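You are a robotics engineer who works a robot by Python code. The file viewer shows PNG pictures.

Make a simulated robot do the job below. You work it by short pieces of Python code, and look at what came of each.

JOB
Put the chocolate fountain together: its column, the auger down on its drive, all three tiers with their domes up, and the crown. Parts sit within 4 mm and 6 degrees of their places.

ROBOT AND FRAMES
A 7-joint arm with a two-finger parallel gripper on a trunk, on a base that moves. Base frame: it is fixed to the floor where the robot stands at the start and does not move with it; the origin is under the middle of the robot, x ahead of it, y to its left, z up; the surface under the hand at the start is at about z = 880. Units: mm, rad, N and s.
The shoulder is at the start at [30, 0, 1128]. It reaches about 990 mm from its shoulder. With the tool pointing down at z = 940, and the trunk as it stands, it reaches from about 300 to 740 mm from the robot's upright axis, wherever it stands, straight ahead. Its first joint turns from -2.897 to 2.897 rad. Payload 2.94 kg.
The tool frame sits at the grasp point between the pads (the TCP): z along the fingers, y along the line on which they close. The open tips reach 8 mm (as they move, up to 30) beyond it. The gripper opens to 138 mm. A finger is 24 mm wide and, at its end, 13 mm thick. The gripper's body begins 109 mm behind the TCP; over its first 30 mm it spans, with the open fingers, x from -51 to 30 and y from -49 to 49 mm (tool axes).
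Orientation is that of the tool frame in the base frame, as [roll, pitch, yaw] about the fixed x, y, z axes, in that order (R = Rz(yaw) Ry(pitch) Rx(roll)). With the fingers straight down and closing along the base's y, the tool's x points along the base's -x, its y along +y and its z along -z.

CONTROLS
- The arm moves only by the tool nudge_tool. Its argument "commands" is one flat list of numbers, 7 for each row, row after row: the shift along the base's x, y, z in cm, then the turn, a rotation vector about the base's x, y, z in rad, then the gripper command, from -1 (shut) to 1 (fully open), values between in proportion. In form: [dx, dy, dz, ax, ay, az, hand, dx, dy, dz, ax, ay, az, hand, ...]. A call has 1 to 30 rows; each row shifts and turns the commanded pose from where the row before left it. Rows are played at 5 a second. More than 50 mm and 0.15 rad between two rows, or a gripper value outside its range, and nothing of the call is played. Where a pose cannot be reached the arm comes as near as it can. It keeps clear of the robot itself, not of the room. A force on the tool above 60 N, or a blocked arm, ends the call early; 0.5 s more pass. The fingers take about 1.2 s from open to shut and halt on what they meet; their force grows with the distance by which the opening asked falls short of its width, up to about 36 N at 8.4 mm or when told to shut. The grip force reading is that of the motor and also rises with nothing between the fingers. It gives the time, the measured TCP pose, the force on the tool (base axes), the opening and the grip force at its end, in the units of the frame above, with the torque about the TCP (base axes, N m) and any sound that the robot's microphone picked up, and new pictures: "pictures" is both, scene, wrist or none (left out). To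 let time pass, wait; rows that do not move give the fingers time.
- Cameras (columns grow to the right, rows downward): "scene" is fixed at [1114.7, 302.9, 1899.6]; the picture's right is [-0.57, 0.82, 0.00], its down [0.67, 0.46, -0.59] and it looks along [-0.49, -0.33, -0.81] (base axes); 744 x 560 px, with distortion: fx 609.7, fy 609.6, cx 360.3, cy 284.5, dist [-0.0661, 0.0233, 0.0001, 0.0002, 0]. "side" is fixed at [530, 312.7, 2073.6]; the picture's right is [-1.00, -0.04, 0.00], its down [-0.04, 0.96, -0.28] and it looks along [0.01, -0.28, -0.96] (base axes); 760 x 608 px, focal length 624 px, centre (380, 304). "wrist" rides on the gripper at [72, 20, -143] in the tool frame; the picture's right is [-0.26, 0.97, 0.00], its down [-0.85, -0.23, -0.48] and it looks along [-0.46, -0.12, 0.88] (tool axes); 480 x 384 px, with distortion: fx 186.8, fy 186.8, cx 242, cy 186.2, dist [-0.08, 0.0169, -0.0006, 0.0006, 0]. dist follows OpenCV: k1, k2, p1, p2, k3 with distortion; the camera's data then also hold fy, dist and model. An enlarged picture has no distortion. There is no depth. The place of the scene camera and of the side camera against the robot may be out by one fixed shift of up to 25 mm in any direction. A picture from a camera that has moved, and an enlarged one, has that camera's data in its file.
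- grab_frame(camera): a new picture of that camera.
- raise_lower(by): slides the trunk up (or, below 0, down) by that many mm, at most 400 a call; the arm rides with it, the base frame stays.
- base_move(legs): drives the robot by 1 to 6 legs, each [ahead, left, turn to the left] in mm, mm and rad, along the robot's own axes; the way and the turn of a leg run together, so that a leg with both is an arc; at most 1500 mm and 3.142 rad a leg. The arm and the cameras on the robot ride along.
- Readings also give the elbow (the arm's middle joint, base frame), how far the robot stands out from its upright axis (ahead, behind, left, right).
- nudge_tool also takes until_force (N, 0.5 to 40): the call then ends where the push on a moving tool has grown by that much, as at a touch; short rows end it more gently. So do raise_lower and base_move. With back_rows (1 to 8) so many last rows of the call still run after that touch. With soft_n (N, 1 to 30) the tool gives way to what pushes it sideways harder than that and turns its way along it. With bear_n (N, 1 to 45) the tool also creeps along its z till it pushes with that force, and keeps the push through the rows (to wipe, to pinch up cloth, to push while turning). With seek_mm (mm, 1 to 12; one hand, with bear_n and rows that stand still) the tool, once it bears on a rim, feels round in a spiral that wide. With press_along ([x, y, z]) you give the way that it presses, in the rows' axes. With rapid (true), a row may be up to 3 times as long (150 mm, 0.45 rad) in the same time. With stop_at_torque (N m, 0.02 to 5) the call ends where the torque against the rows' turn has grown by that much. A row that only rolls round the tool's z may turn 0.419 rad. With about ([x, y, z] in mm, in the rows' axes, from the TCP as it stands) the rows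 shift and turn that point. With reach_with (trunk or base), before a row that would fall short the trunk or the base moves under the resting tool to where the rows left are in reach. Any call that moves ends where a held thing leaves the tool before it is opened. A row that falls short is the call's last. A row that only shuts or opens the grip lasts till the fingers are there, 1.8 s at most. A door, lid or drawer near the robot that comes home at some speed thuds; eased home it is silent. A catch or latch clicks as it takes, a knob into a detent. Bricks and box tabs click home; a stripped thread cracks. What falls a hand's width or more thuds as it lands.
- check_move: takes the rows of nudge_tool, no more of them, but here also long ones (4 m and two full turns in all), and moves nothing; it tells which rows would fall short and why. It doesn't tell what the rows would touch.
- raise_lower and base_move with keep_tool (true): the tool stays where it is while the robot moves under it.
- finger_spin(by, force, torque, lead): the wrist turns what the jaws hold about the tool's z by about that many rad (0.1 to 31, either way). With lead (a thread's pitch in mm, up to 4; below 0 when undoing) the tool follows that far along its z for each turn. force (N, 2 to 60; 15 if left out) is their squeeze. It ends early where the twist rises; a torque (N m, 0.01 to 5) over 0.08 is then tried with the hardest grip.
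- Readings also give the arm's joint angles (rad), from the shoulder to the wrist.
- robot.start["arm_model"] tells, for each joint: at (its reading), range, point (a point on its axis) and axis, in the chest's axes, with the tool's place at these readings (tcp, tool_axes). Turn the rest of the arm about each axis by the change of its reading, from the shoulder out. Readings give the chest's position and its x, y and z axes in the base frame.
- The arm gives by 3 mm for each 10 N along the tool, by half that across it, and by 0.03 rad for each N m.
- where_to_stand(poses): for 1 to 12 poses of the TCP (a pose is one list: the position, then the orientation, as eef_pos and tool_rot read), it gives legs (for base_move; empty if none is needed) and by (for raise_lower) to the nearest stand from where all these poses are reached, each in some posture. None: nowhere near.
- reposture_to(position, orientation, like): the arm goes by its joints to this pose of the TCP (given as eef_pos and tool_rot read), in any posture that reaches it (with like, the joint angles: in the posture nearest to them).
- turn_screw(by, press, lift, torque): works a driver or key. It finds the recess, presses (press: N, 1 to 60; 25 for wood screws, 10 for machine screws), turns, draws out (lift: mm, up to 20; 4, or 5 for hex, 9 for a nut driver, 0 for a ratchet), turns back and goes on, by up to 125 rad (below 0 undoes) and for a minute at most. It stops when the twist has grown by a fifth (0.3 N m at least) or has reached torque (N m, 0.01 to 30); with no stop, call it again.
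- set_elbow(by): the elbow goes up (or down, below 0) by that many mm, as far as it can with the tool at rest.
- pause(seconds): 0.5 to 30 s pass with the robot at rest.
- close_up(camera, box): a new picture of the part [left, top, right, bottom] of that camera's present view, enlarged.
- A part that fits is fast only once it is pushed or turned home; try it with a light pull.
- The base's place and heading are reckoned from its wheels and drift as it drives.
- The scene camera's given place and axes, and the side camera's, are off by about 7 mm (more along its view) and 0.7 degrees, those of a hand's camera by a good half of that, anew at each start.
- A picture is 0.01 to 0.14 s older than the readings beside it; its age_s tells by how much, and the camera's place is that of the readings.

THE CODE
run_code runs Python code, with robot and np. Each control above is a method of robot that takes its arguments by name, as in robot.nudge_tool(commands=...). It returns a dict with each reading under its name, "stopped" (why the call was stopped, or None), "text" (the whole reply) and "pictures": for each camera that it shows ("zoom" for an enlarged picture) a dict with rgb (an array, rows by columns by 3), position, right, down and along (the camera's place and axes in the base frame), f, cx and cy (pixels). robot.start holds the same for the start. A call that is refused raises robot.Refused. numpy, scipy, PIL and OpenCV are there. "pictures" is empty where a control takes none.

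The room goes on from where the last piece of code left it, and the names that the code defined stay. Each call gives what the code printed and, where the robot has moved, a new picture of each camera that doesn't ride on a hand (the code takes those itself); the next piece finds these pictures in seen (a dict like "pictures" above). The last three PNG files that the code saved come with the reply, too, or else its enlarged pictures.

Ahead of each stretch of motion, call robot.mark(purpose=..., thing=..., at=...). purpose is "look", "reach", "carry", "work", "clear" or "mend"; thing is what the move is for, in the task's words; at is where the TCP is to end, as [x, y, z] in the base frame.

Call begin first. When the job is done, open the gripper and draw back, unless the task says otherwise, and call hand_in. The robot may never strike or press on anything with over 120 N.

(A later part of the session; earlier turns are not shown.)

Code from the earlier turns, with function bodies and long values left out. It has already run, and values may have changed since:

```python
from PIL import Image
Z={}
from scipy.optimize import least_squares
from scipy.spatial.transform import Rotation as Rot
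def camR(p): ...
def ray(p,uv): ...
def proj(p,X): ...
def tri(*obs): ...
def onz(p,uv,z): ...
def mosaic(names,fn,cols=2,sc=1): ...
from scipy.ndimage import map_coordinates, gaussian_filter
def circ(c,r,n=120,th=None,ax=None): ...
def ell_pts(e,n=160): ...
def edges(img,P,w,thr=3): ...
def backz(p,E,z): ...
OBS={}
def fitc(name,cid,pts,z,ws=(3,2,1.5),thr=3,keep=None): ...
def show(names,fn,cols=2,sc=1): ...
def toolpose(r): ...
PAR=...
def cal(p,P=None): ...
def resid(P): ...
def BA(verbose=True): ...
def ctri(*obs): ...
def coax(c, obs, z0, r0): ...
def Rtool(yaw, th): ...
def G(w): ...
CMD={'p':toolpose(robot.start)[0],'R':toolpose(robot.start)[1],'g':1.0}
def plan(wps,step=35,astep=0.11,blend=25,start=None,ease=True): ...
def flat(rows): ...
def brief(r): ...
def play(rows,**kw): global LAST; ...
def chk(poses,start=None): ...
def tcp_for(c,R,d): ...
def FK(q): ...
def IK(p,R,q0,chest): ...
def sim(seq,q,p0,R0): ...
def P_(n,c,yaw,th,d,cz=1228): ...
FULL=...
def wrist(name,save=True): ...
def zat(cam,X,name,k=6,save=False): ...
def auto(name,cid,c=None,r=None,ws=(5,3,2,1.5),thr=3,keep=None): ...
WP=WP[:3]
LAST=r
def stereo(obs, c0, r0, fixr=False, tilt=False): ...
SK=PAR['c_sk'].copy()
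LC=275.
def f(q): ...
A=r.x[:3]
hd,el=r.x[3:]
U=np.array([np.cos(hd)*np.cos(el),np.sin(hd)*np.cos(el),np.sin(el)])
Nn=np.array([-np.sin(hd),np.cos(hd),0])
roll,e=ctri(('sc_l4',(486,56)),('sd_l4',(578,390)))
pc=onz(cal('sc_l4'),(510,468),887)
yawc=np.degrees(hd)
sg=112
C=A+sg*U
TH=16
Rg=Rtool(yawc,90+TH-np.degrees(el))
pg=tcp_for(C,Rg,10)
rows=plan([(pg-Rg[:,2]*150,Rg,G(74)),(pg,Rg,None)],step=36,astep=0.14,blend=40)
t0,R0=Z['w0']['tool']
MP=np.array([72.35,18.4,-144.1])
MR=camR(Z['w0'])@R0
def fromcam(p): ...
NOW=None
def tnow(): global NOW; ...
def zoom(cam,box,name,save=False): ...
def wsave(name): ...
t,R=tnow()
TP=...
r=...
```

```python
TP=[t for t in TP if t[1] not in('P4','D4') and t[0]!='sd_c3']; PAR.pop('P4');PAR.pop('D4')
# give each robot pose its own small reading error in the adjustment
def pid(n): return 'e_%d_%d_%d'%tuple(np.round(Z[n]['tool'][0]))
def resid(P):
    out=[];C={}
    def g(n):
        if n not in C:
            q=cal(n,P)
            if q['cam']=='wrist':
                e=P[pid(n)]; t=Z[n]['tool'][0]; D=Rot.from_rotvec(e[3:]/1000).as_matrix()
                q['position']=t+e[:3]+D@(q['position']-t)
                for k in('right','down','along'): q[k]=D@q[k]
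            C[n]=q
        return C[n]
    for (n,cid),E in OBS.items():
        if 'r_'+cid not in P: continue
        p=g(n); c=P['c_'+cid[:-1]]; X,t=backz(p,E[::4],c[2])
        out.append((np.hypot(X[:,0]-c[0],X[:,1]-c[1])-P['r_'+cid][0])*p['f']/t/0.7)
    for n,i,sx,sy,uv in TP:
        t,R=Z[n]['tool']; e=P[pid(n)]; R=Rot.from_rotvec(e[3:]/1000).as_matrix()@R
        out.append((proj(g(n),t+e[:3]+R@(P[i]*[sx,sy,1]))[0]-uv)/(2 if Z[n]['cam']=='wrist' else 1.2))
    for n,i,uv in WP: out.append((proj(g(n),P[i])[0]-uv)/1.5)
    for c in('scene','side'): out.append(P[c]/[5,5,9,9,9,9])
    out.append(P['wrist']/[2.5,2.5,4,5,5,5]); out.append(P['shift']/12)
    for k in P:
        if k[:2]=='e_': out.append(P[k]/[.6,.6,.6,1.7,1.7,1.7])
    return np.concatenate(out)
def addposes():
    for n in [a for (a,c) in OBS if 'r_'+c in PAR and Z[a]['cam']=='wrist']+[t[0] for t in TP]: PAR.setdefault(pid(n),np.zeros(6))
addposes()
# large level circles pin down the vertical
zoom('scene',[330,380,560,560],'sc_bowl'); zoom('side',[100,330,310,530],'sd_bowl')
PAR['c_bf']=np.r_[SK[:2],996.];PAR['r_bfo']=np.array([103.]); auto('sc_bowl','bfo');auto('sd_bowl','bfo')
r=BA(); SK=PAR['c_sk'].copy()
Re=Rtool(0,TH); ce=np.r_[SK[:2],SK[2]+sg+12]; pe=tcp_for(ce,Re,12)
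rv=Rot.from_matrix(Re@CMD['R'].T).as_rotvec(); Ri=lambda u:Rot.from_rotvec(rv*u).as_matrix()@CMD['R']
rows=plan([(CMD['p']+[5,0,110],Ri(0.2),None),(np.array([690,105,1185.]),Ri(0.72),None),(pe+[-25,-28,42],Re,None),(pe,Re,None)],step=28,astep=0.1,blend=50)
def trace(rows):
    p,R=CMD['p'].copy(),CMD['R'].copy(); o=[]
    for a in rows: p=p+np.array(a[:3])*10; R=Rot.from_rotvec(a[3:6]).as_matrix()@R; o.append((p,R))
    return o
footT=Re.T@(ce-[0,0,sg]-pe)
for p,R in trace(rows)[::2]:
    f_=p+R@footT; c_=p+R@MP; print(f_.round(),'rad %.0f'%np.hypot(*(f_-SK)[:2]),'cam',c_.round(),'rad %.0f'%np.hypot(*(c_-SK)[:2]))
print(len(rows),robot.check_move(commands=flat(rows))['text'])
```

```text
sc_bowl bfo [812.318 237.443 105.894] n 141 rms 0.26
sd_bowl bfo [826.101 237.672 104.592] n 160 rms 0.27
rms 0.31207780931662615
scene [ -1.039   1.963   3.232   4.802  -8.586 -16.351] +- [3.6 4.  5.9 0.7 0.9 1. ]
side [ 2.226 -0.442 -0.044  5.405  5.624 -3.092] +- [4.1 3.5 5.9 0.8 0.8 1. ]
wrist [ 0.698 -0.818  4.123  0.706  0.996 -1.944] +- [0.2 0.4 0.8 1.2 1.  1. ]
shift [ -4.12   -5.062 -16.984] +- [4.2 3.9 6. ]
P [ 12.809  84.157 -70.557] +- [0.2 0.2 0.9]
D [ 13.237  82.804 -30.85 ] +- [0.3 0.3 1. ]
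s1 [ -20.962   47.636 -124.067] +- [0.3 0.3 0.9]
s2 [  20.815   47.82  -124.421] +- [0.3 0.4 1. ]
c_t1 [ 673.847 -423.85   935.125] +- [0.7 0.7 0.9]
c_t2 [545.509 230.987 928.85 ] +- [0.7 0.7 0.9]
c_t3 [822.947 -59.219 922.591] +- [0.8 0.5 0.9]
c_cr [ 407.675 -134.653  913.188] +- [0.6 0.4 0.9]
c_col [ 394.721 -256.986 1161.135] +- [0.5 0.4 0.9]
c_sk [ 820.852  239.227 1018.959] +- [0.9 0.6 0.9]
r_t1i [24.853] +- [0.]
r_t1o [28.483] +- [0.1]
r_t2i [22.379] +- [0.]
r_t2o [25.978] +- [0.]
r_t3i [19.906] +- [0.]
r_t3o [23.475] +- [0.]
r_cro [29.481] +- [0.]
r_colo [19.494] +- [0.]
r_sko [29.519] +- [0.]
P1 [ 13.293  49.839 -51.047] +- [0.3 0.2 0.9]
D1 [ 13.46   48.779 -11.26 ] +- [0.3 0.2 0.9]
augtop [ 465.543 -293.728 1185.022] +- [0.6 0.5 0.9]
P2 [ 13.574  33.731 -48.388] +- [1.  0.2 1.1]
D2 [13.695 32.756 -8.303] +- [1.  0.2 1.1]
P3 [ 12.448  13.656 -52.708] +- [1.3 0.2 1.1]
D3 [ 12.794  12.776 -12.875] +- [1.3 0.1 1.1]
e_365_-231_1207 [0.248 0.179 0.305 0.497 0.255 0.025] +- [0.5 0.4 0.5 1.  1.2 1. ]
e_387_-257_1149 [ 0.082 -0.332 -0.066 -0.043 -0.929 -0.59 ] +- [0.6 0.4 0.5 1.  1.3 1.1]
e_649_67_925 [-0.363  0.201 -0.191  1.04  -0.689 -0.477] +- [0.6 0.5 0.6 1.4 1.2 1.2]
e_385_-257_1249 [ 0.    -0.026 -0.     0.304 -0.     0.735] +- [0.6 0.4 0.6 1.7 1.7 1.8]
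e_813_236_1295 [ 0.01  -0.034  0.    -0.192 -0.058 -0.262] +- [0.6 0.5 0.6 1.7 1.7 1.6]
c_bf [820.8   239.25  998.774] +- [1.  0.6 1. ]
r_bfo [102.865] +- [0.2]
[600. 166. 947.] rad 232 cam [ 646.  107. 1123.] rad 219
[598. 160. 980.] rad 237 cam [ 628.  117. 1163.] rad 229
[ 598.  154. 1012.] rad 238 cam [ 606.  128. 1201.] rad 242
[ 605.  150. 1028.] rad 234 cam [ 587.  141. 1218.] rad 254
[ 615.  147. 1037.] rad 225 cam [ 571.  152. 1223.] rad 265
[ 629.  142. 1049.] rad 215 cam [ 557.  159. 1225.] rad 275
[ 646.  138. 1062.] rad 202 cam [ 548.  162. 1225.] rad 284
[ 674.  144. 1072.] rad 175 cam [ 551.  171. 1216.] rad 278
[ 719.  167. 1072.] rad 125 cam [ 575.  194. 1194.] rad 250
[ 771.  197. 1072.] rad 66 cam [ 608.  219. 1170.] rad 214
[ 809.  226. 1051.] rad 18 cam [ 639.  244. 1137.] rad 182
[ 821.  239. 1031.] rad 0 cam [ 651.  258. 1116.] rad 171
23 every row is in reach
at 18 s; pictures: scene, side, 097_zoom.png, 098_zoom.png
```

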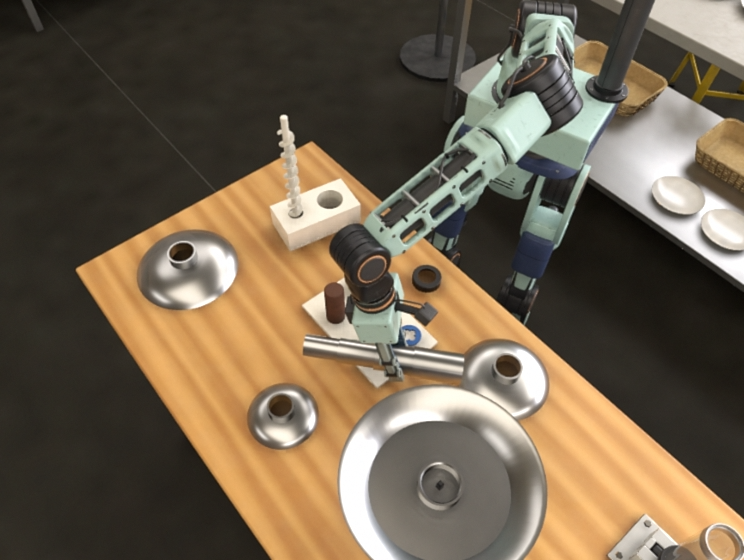

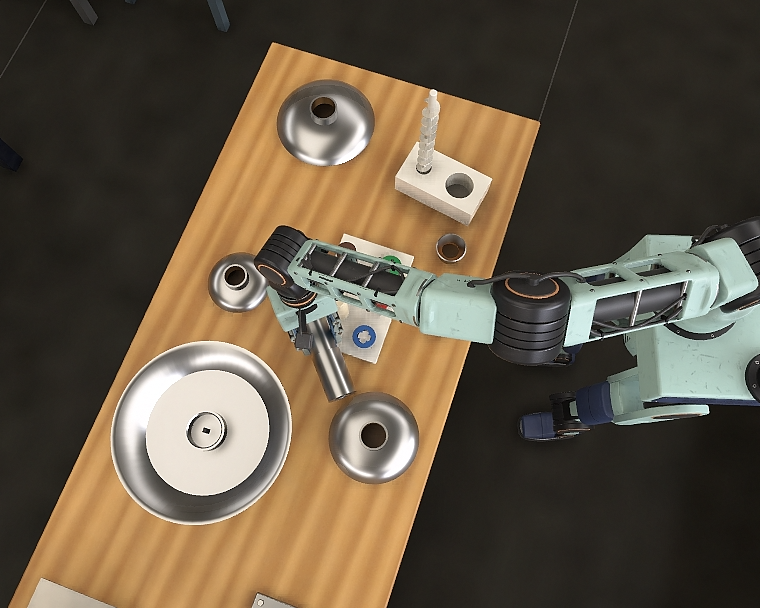

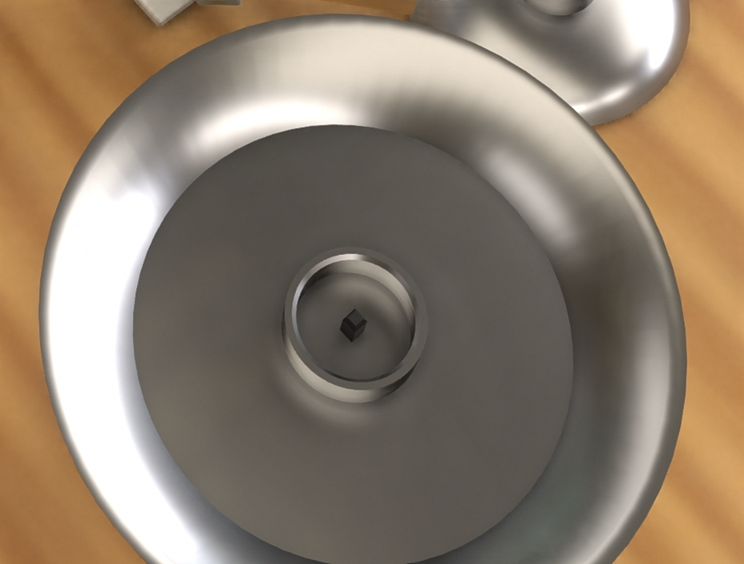

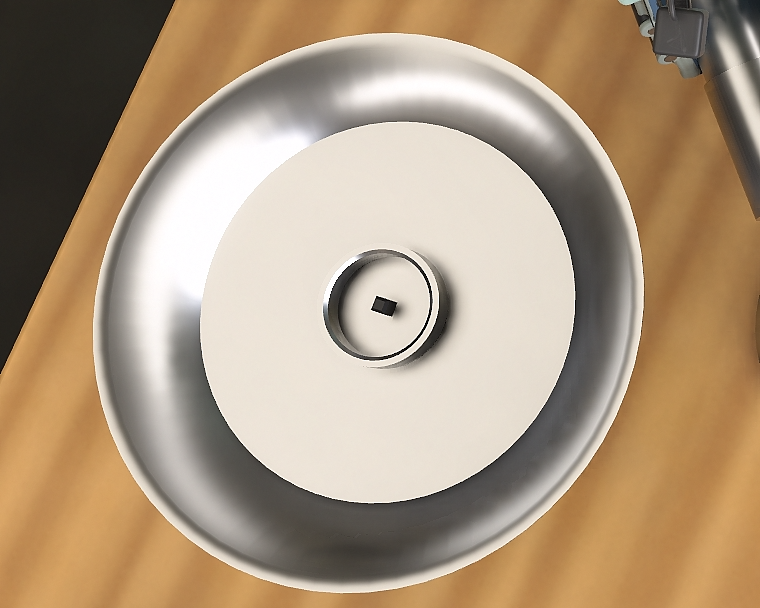

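```python
for n in('sc_bowl','sd_bowl'): auto(n,'x',np.r_[SK[:2],1035],146)
rim=stereo([('sc_bowl','x'),('sd_bowl','x')],np.r_[SK[:2],1035],146)
assert rim[2]<1045
rows=plan([(CMD['p']+[5,0,120],Ri(0.2),None),(np.array([690,105,1200.]),Ri(0.72),None),(pe+[-25,-28,52],Re,None),(pe,Re,None)],step=26,astep=0.095,blend=50)
robot.mark(purpose='carry',thing='column',at=[float(x) for x in pe-[0,0,32]])
r=play(rows)
t,R=tnow(); zoom('wrist',[160,20,360,180],'wc'); zat('wrist',SK+[0,0,10],'w5_sk',3.5); mosaic(['wb','wc','w5_sk'],'m2.png',3)
zat('scene',SK+[0,0,100],'sc_c5'); zat('side',SK+[0,0,40],'sd_c5'); zat('scene',SK+[0,0,280],'sc_g5'); zat('side',SK+[0,0,230],'sd_g5')
mosaic(['sc_c5','sd_c5','sc_g5','sd_g5'],'m1.png')
```

```text
sc_bowl x [812.769 237.468 149.951] n 120 rms 0.33
sd_bowl x [825.934 237.879 148.083] n 160 rms 0.29
  stereo x [ 820.9   239.22 1035.78  145.84]  rms 0.24
t: 23.5
eef_pos: [810.5, 239.1, 1146.9]
tool_rot: [3.123, 1.284, 3.123]
wrist_force: [0.2, 0.3, -3.9]
torque: [0.0, 0.1, -0.03]
grip_width: 47.6
grip_force: 35.9
joint angles: [-0.761, 0.92, -0.511, 1.475, 0.726, -0.408, -0.155]
elbow: [260.9, 199.6, 1422.5]
joints allow a turn about the tool's z of: [5.236, -5.934]
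trunk travel left (down, up): [-448.0, 5.0]
robot x, y, heading: [1.0, -1.4, -0.003]
stands out: [843.0, 283.0, 287.0, 283.0]
chest position: [1.1, 0.4, 1228.2]
chest axes: [[1.0, 0.0, -0.0005], [0.0, 1.0, -0.0002], [0.0005, 0.0002, 1.0]]
rows 25 meas-cmd [ 1.2 -0.1  0.6] [ 0.005  0.007 -0.001]
at 24 s; pictures: scene, side, m2.png, m1.png
```

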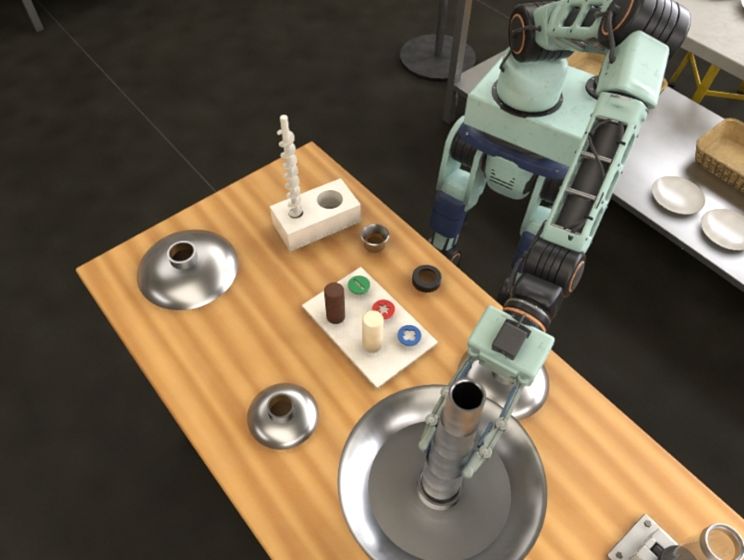

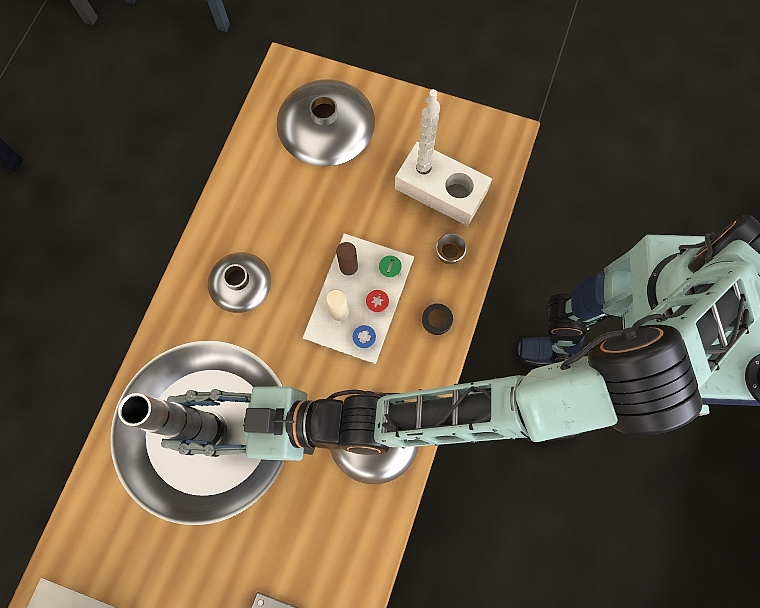

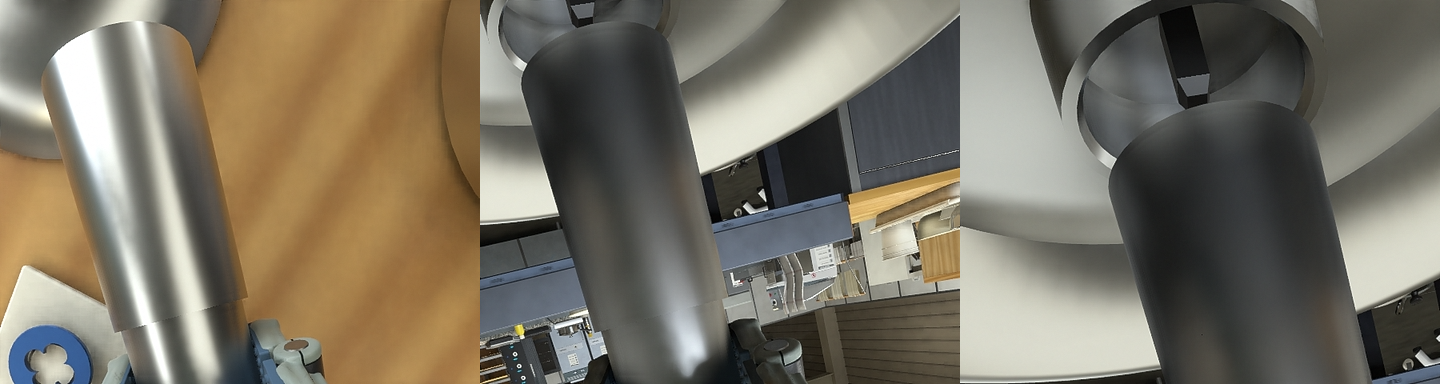

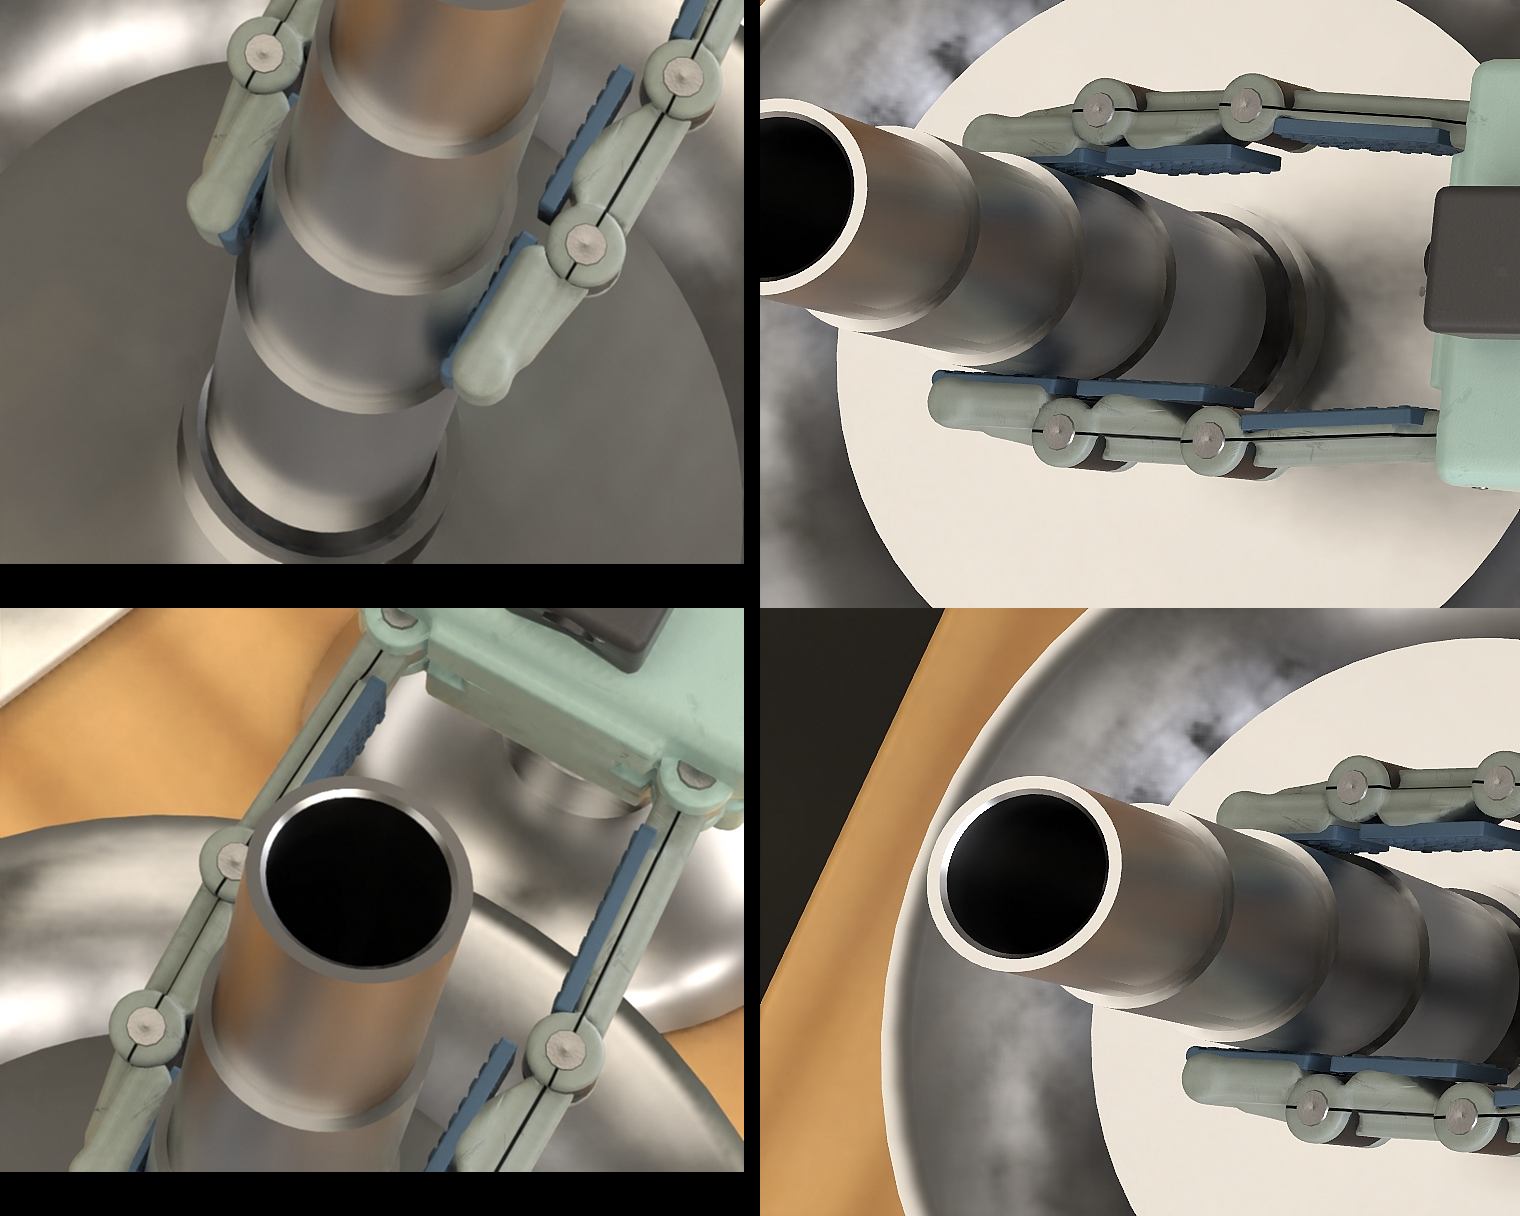

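```python
fitc('sc_g5','top',[(245,262),(473,285),(352,167),(366,375)],1305)
fitc('sd_g5','top',[(167,272),(362,256),(275,167),(255,364)],1305)
top=stereo([('sc_g5','top'),('sd_g5','top')],SK+[0,0,287],19.5)
fitc('sc_c5','bot',[(208,425),(245,500),(335,533),(420,490)],1031,keep=lambda E:E[:,1]>440,thr=1.5)
fitc('sd_c5','bot',[(470,228),(506,295),(490,355)],1031,keep=lambda E:(E[:,0]>460)&(E[:,1]<380),thr=1)
bot=stereo([('sc_c5','bot'),('sd_c5','bot')],SK+[0,0,12],27,True)
print(top[:3]-SK,bot[:3]-SK)
TP+=[('sc_g5','D5',-1,-1,(146,418)),('sc_g5','D5',-1,1,(566,441)),('sc_c5','P5',-1,1,(683,76)),('sd_c5','D5',-1,-1,(338,108)),('sd_c5','D5',-1,1,(298,431)),('sd_c5','P5',-1,-1,(485,104)),('sd_c5','P5',-1,1,(448,439))]
PAR['P5']=np.array([13,38,-49.]);PAR['D5']=np.array([13,37,-9.])
show(['sc_c5','sd_c5'],'m1.png')
```

```text
sc_g5 top [813.229 234.356  20.399] n 143 rms 0.38
sd_g5 top [833.405 236.813  19.921] n 160 rms 0.22
  stereo top [ 824.21  236.9  1307.8    19.48]  rms 0.39
sc_c5 bot [814.16  236.695  27.859] n 66 rms 0.19
sd_c5 bot [827.891 237.271  27.43 ] n 46 rms 0.17
  stereo bot [ 822.46  238.42 1033.27   27.  ]  rms 0.20
[  3.357  -2.328 288.84 ] [ 1.611 -0.812 14.306]
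at 24 s; pictures: m1.png
```

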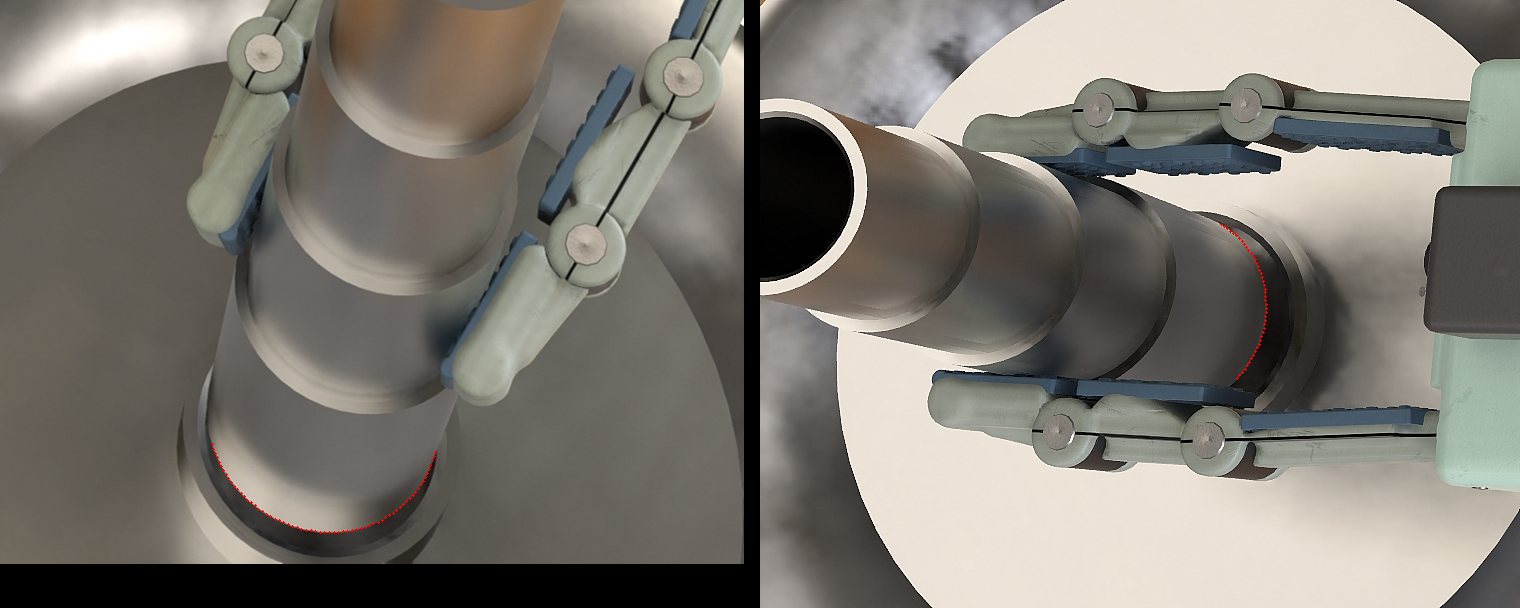

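```python
Rn=Rot.from_rotvec([-0.0055,-0.0063,0]).as_matrix()@CMD['R']
p1=CMD['p']+[-2.3,1.4,-9]; p2=p1+[0,0,-28]
robot.mark(purpose='carry',thing='column',at=[float(x) for x in p2])
rows=plan([(p1,Rn,None),(p2,None,None)],step=4,blend=2)
r=play(rows,until_force=8)
t,R=tnow()
def coltop(z,name='ct',r0=19.5,c=None):
    c=np.r_[SK[:2],z] if c is None else c
    zat('scene',c,'sc_'+name); zat('side',c,'sd_'+name)
    for n in('sc_','sd_'): auto(n+name,'x',c,r0,ws=(7,4,2,1.5))
    q=stereo([('sc_'+name,'x'),('sd_'+name,'x')],c,r0); print('rel socket',q[:3]-SK); show(['sc_'+name,'sd_'+name],'m_'+name+'.png'); return q
q=coltop(1307.8+t[2]-1146.9)
```

```text
t: 26.2
eef_pos: [807.2, 240.5, 1113.5]
tool_rot: [-3.132, 1.303, -3.135]
wrist_force: [-1.0, 0.7, 2.4]
torque: [0.03, 0.17, 0.01]
grip_width: 47.6
grip_force: 35.7
joint angles: [-0.75, 0.983, -0.48, 1.478, 0.702, -0.487, -0.115]
elbow: [272.1, 203.9, 1400.8]
joints allow a turn about the tool's z of: [5.061, -5.76]
trunk travel left (down, up): [-448.0, 5.0]
robot x, y, heading: [1.0, -1.4, -0.003]
stands out: [839.0, 283.0, 288.0, 283.0]
chest position: [-0.4, 0.1, 1229.2]
chest axes: [[1.0, 0.0, 0.0005], [0.0, 1.0, 0.0002], [-0.0005, -0.0002, 1.0]]
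rows 12 meas-cmd [ 0.2 -0.1  4.2] [ 0.003 -0.005 -0.003]
sc_ct x [810.012 237.689  20.153] n 148 rms 0.30
sd_ct x [827.355 239.561  18.804] n 70 rms 0.67
  stereo x [ 820.14  239.85 1276.82   19.34]  rms 2.79
rel socket [ -0.711   0.624 257.865]
at 26 s; pictures: scene, side, m_ct.png
```

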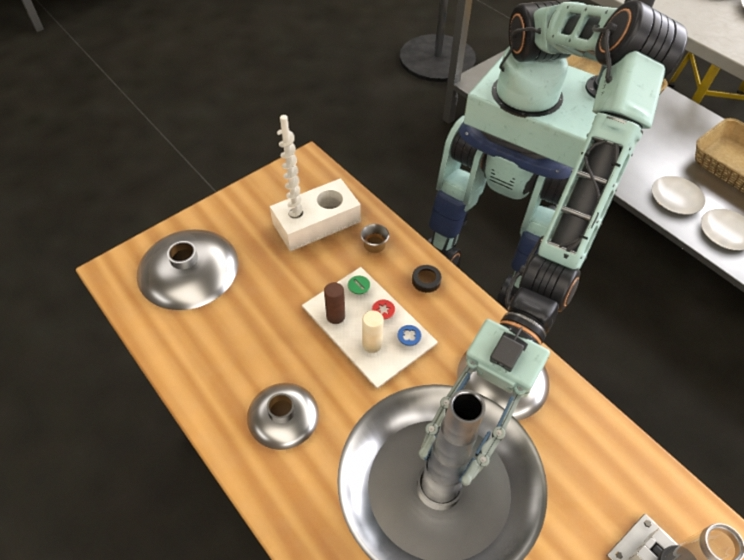

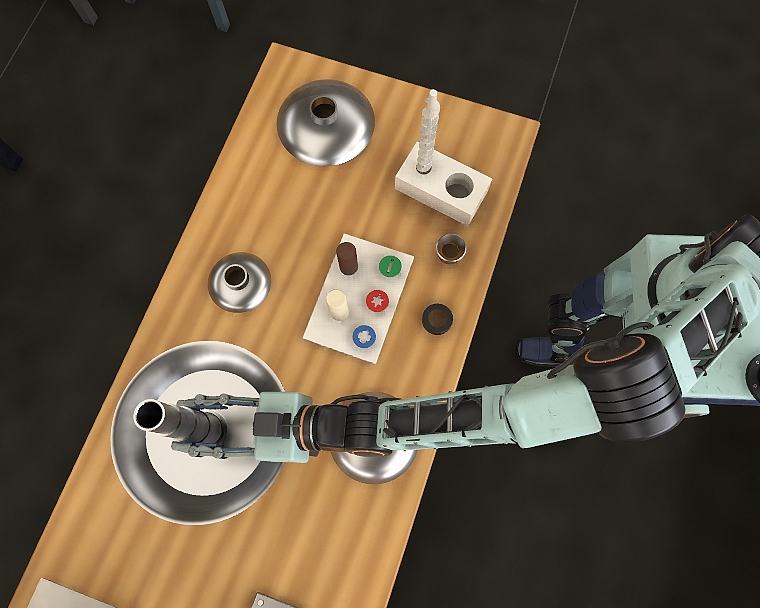

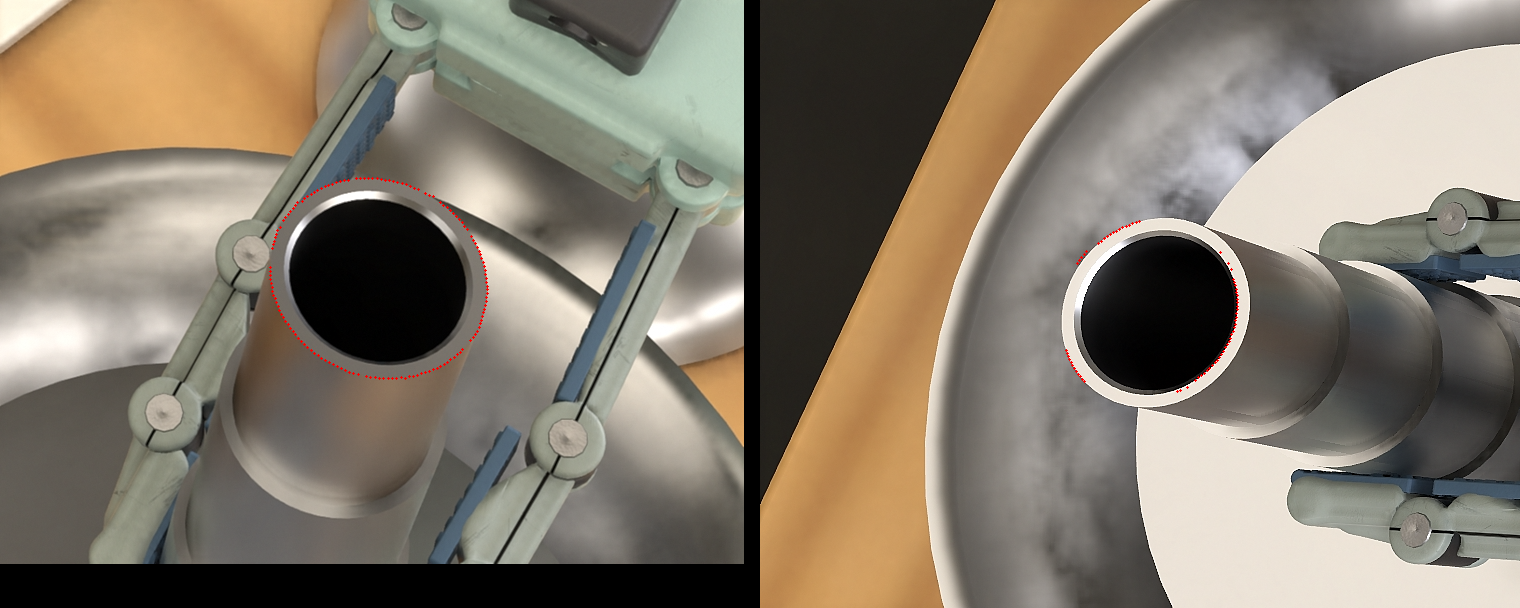

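```python
def search(name,c,radii,span=6):
    # coarse search of a set of concentric level circles by edge strength
    p=cal(name); g=gaussian_filter(Z[name]['rgb'].astype(float).mean(2),1.2); gy,gx=np.gradient(g)
    Ps=[proj(p,circ(c,r,60)) for r in radii]; Ns=[]
    for P in Ps:
        T=np.roll(P,-1,0)-np.roll(P,1,0); T/=np.linalg.norm(T,axis=1)[:,None]; Ns.append(np.c_[T[:,1],-T[:,0]])
    P=np.vstack(Ps);N=np.vstack(Ns); s=p['f']/np.linalg.norm(c-p['position']); k=int(span*s); best=(-1,0,0)
    for du in range(-k,k+1):
        dv=np.arange(-k,k+1); X=np.clip(np.round(P[None,:,0]+du+0*dv[:,None]).astype(int),0,g.shape[1]-1); Y=np.clip(np.round(P[None,:,1]+dv[:,None]).astype(int),0,g.shape[0]-1)
        sc=np.minimum(np.abs(gx[Y,X]*N[:,0]+gy[Y,X]*N[:,1]),5).mean(1); j=sc.argmax()
        if sc[j]>best[0]: best=(sc[j],du,dv[j])
    return np.array(best[1:])
def ring(c,radii,name,span=6,tilt=False,fixr=False,fit=0):
    c=np.array(c,float); zat('scene',c,'sc_'+name); zat('side',c,'sd_'+name)
    for n in('sc_'+name,'sd_'+name):
        d=search(n,c,radii,span); fitc(n,'x',proj(cal(n),circ(c,radii[fit],12))+d,c[2],ws=(3,2,1.5))
    q=stereo([('sc_'+name,'x'),('sd_'+name,'x')],c,radii[fit],fixr,tilt); print('  rel socket',(q[:3]-SK).round(2)); show(['sc_'+name,'sd_'+name],'m_'+name+'.png'); return q
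q=ring(np.r_[SK[:2],1274.5],[19.5,17.0],'ct')
assert q[2]<1277
AT=PAR['augtop'].copy(); Ra=Rtool(10,0); pa=tcp_for(AT-[0,0,11],Ra,13)
pb=CMD['p']+[-65,0,22]
robot.mark(purpose='clear',thing='column',at=[float(x) for x in pb])
r=play([[0,0,0.15,0,0,0,G(60)],[0,0,0.1,0,0,0,G(78)],[0,0,0,0,0,0,G(78)]])
rows=plan([(pb,None,G(78)),(pb+[-45,-40,18],None,None),(pa+[-30,-5,62],Ra,G(44)),(pa,Ra,None)],step=42,blend=35)
print(len(rows),robot.check_move(commands=flat(rows))['text'])
robot.mark(purpose='reach',thing='auger',at=[float(x) for x in pa])
r=play(rows)
t,R=tnow(); print('auger in tool',R.T@(AT-t))
q=ring(np.r_[SK[:2],1274.5],[19.5,17.0],'ct')
zat('scene',AT,'sc_g6'); zat('side',AT,'sd_g6'); mosaic(['sc_g6','sd_g6'],'m1.png'); wsave('w6')
```

```text
sc_ct x [809.635 237.606  20.176] n 148 rms 0.28
sd_ct x [826.002 239.824  19.876] n 160 rms 0.19
  stereo x [ 818.71  239.65 1273.9    19.48]  rms 0.42
  rel socket [ -2.14   0.42 254.94]
t: 27.1
eef_pos: [806.9, 241.3, 1112.0]
tool_rot: [-3.136, 1.303, -3.136]
wrist_force: [0.4, -1.2, -0.6]
torque: [0.03, 0.0, 0.02]
grip_width: 77.5
grip_force: 0.0
joint angles: [-0.752, 0.983, -0.48, 1.48, 0.705, -0.489, -0.115]
elbow: [272.0, 206.0, 1403.2]
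joints allow a turn about the tool's z of: [5.061, -5.76]
trunk travel left (down, up): [-448.0, 5.0]
robot x, y, heading: [1.0, -1.4, -0.003]
stands out: [837.0, 283.0, 303.0, 283.0]
chest position: [0.1, 0.2, 1229.0]
chest axes: [[1.0, 0.0, 0.0], [0.0, 1.0, 0.0], [0.0, 0.0, 1.0]]
rows 3 meas-cmd [-0.1  0.7  0.2] [ 0.004 -0.005  0.   ]
21 every row is in reach
t: 31.8
eef_pos: [455.0, -293.2, 1176.0]
tool_rot: [-0.197, 1.565, -0.017]
wrist_force: [-0.1, -0.5, 0.3]
torque: [-0.03, -0.01, 0.01]
grip_width: 45.1
grip_force: 0.1
joint angles: [0.723, 0.695, -0.473, 2.211, -1.196, -1.759, 0.372]
elbow: [210.3, -179.7, 1484.4]
joints allow a turn about the tool's z of: [2.618, -3.491]
trunk travel left (down, up): [-448.0, 5.0]
robot x, y, heading: [1.0, -1.4, -0.003]
stands out: [489.0, 283.0, 283.0, 393.0]
chest position: [0.0, 0.6, 1227.3]
chest axes: [[1.0, 0.0, 0.0001], [0.0, 1.0, -0.0001], [-0.0001, 0.0001, 1.0]]
rows 21 meas-cmd [2.3 2.8 2. ] [-0.    -0.006  0.005]
auger in tool [-9.973 -1.799 10.13 ]
sc_ct x [811.876 237.114  20.182] n 148 rms 0.19
sd_ct x [828.013 239.254  19.84 ] n 160 rms 0.18
  stereo x [ 820.77  239.08 1273.66   19.47]  rms 0.28
  rel socket [ -0.08  -0.15 254.7 ]
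at 32 s; pictures: scene, side, m_ct.png, m1.png, w6.png
```

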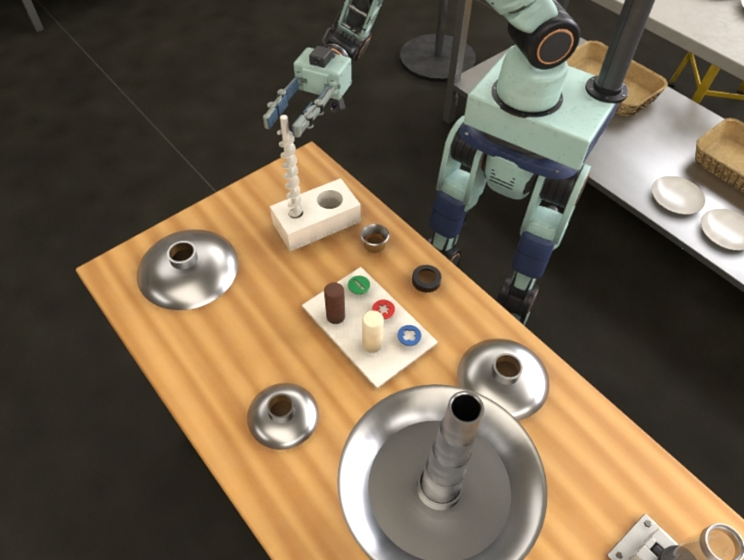

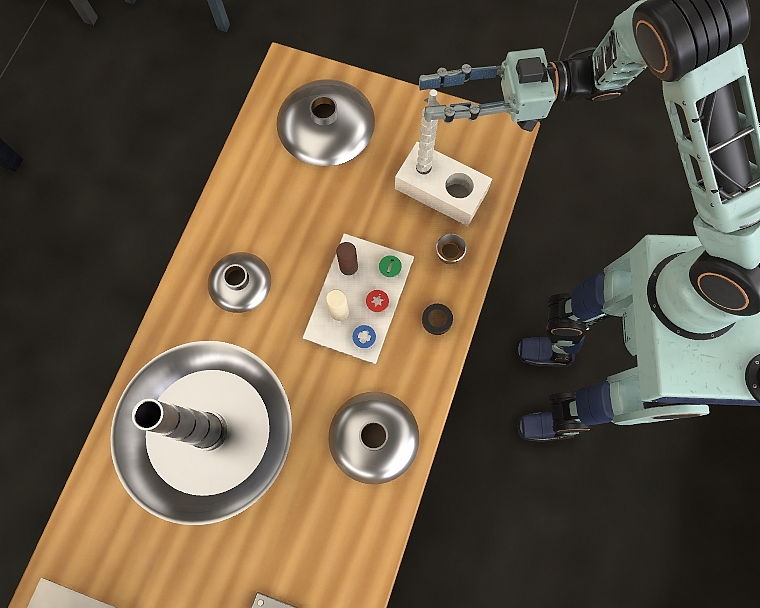

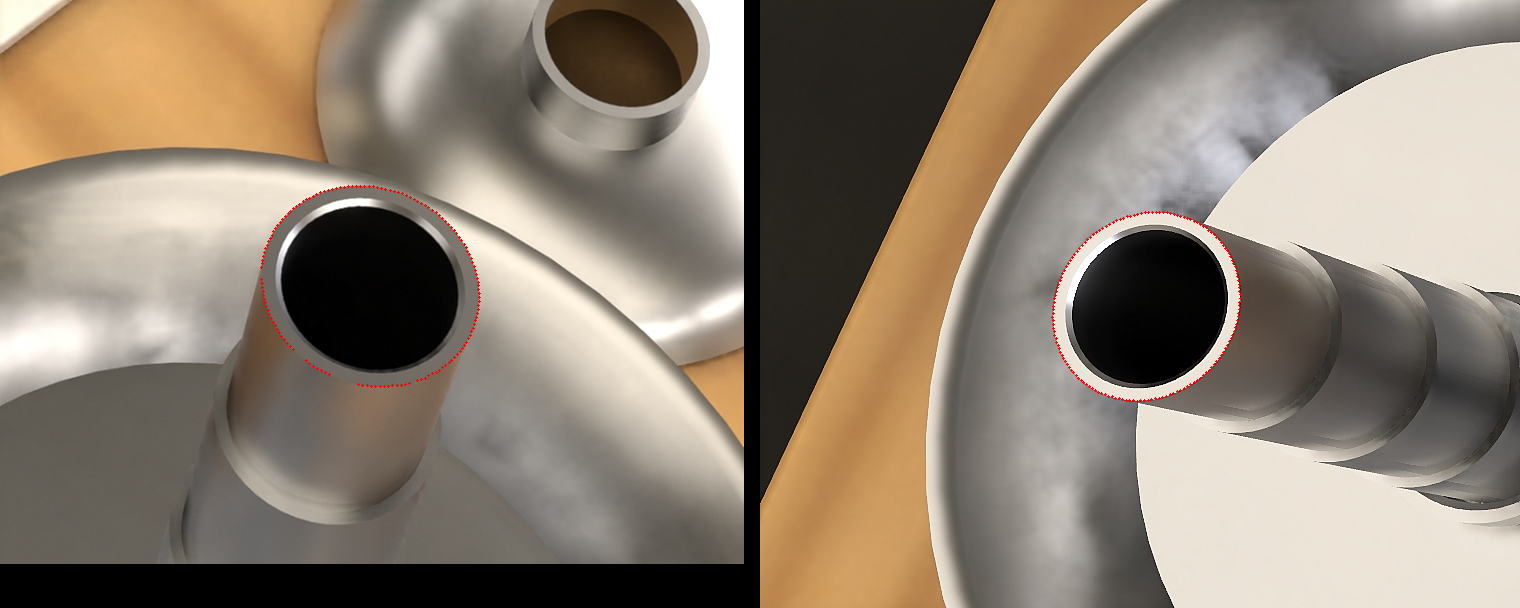

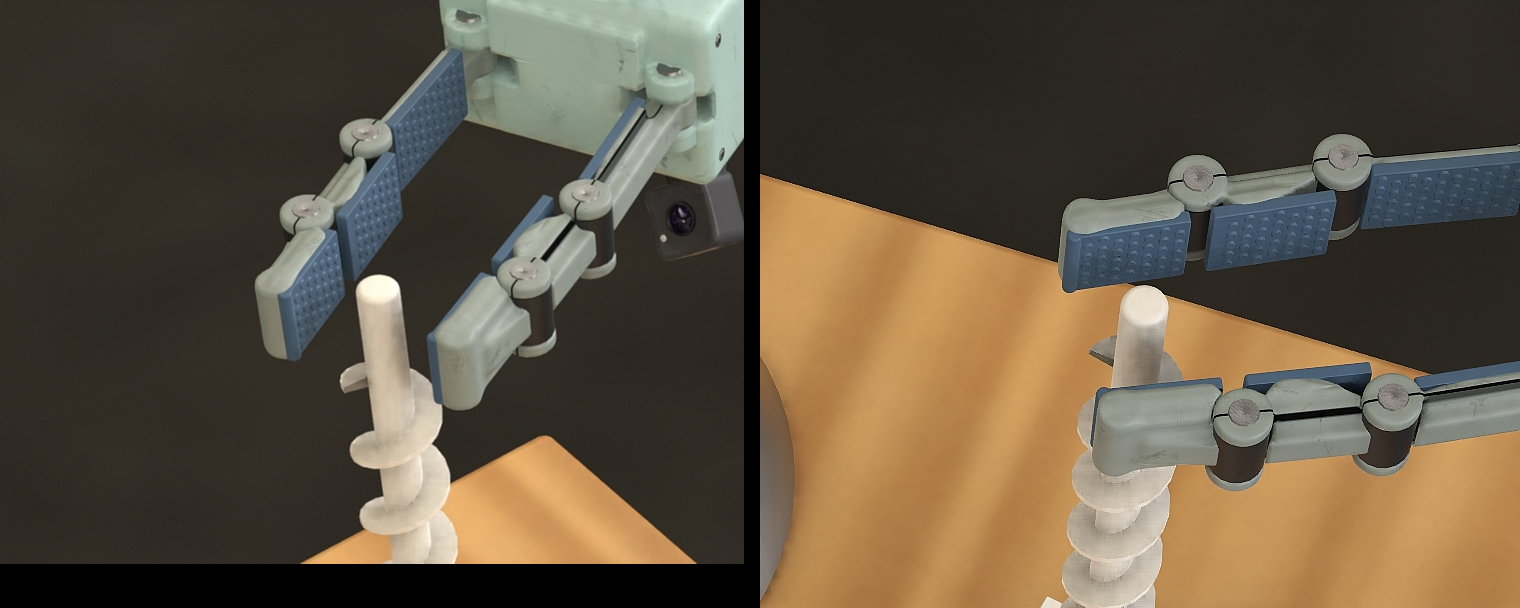

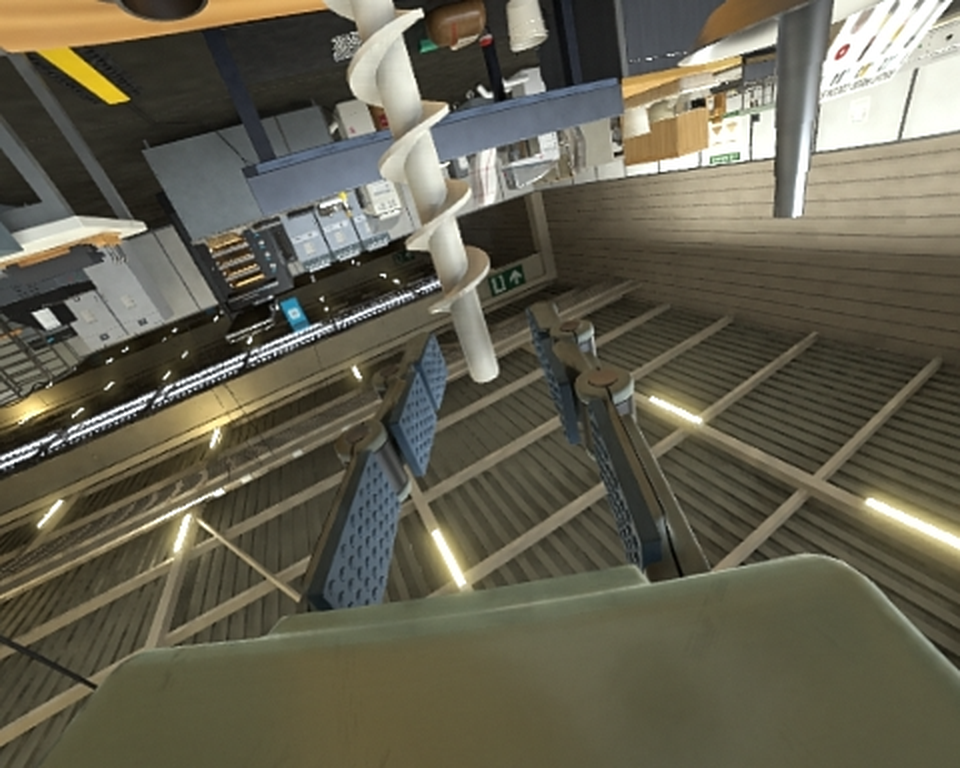

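```python
CT=q[:3].copy()
Dl,_=ctri(('sc_g6',(306,209)),('sd_g6',(438,177))); Dr,_=ctri(('sc_g6',(524,271)),('sd_g6',(484,411)))
Pl,_=ctri(('sc_g6',(365,133)),('sd_g6',(583,157))); Pr,_=ctri(('sc_g6',(586,193)),('sd_g6',(633,397)))
mD,mP=(Dl+Dr)/2,(Pl+Pr)/2; ez=(mD-mP)/np.linalg.norm(mD-mP); ey=(Dr+Pr-Dl-Pl); ey/=np.linalg.norm(ey)
at,_=ctri(('sc_g6',(378,290)),('sd_g6',(384,306)))
print(Dl,Dr,Pl,Pr,at,'lateral',(at-mD)@ey,'along',(at-mD)@ez,'height',at[2]-mD[2],ez,ey)
off=(at-mD)@ey
robot.mark(purpose='reach',thing='auger',at=[float(x) for x in CMD['p']+ey*off])
d=ey*off/10
r=play([[d[0],d[1],-0.1,0,0,0,G(24)],[0,0,0,0,0,0,-1]])
tnow(); zoom('wrist',[130,0,370,200],'wa')
if 8<r['grip_width']<15:
    robot.mark(purpose='carry',thing='auger',at=[float(x) for x in CMD['p']+[0,0,85]])
    r=play(plan([(CMD['p']+[0,0,85],None,None)],step=18))
    t,R=tnow(); zoom('wrist',[130,0,370,200],'wb'); mosaic(['wa','wb'],'m2.png')
    zat('scene',[*AT[:2],985],'sc_a7',12); zat('side',[*AT[:2],985],'sd_a7',12); zat('scene',AT+[0,0,85],'sc_g7'); zat('side',AT+[0,0,85],'sd_g7'); mosaic(['sc_a7','sd_a7','sc_g7','sd_g7'],'m1.png')
```

```text
[ 451.9 -331.1 1189.1] [ 439.  -259.5 1189. ] [ 412.7 -339.1 1188.6] [ 399.7 -265.1 1189.1] [ 465.6 -293.7 1184.7] lateral -1.9654639020362836 along 20.105275392428922 height -4.349999999999909 [0.985 0.171 0.005] [-0.175  0.985  0.003]
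t: 33.0
eef_pos: [453.9, -294.7, 1174.2]
tool_rot: [-0.229, 1.564, -0.049]
wrist_force: [0.4, -1.1, 0.4]
torque: [0.01, -0.03, -0.02]
grip_width: 12.5
grip_force: 36.5
joint angles: [0.728, 0.7, -0.475, 2.204, -1.197, -1.763, 0.374]
elbow: [209.0, -181.0, 1484.0]
joints allow a turn about the tool's z of: [2.618, -3.491]
trunk travel left (down, up): [-448.0, 5.0]
robot x, y, heading: [1.0, -1.4, -0.003]
stands out: [484.0, 283.0, 283.0, 395.0]
chest position: [0.1, 0.5, 1227.3]
chest axes: [[1.0, 0.0, 0.0], [0.0, 1.0, 0.0], [0.0, 0.0, 1.0]]
rows 2 meas-cmd [0.8 3.2 1.2] [-0.    -0.007  0.005]
t: 34.9
eef_pos: [452.8, -296.9, 1257.7]
tool_rot: [-0.27, 1.566, -0.088]
wrist_force: [0.7, 0.2, -0.5]
torque: [0.0, -0.04, 0.0]
grip_width: 12.5
grip_force: 35.4
joint angles: [0.689, 0.464, -0.524, 2.211, -1.26, -1.649, 0.559]
elbow: [161.7, -131.7, 1535.2]
joints allow a turn about the tool's z of: [2.443, -3.665]
trunk travel left (down, up): [-448.0, 5.0]
robot x, y, heading: [1.0, -1.4, -0.003]
stands out: [484.0, 283.0, 283.0, 399.0]
chest position: [0.2, 0.4, 1227.3]
chest axes: [[1.0, 0.0, -0.0001], [0.0, 1.0, 0.0001], [0.0001, -0.0001, 1.0]]
rows 7 meas-cmd [-0.3  1.  -0.3] [-0.    -0.005  0.007]
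at 35 s; pictures: scene, side, m2.png, m1.png
```

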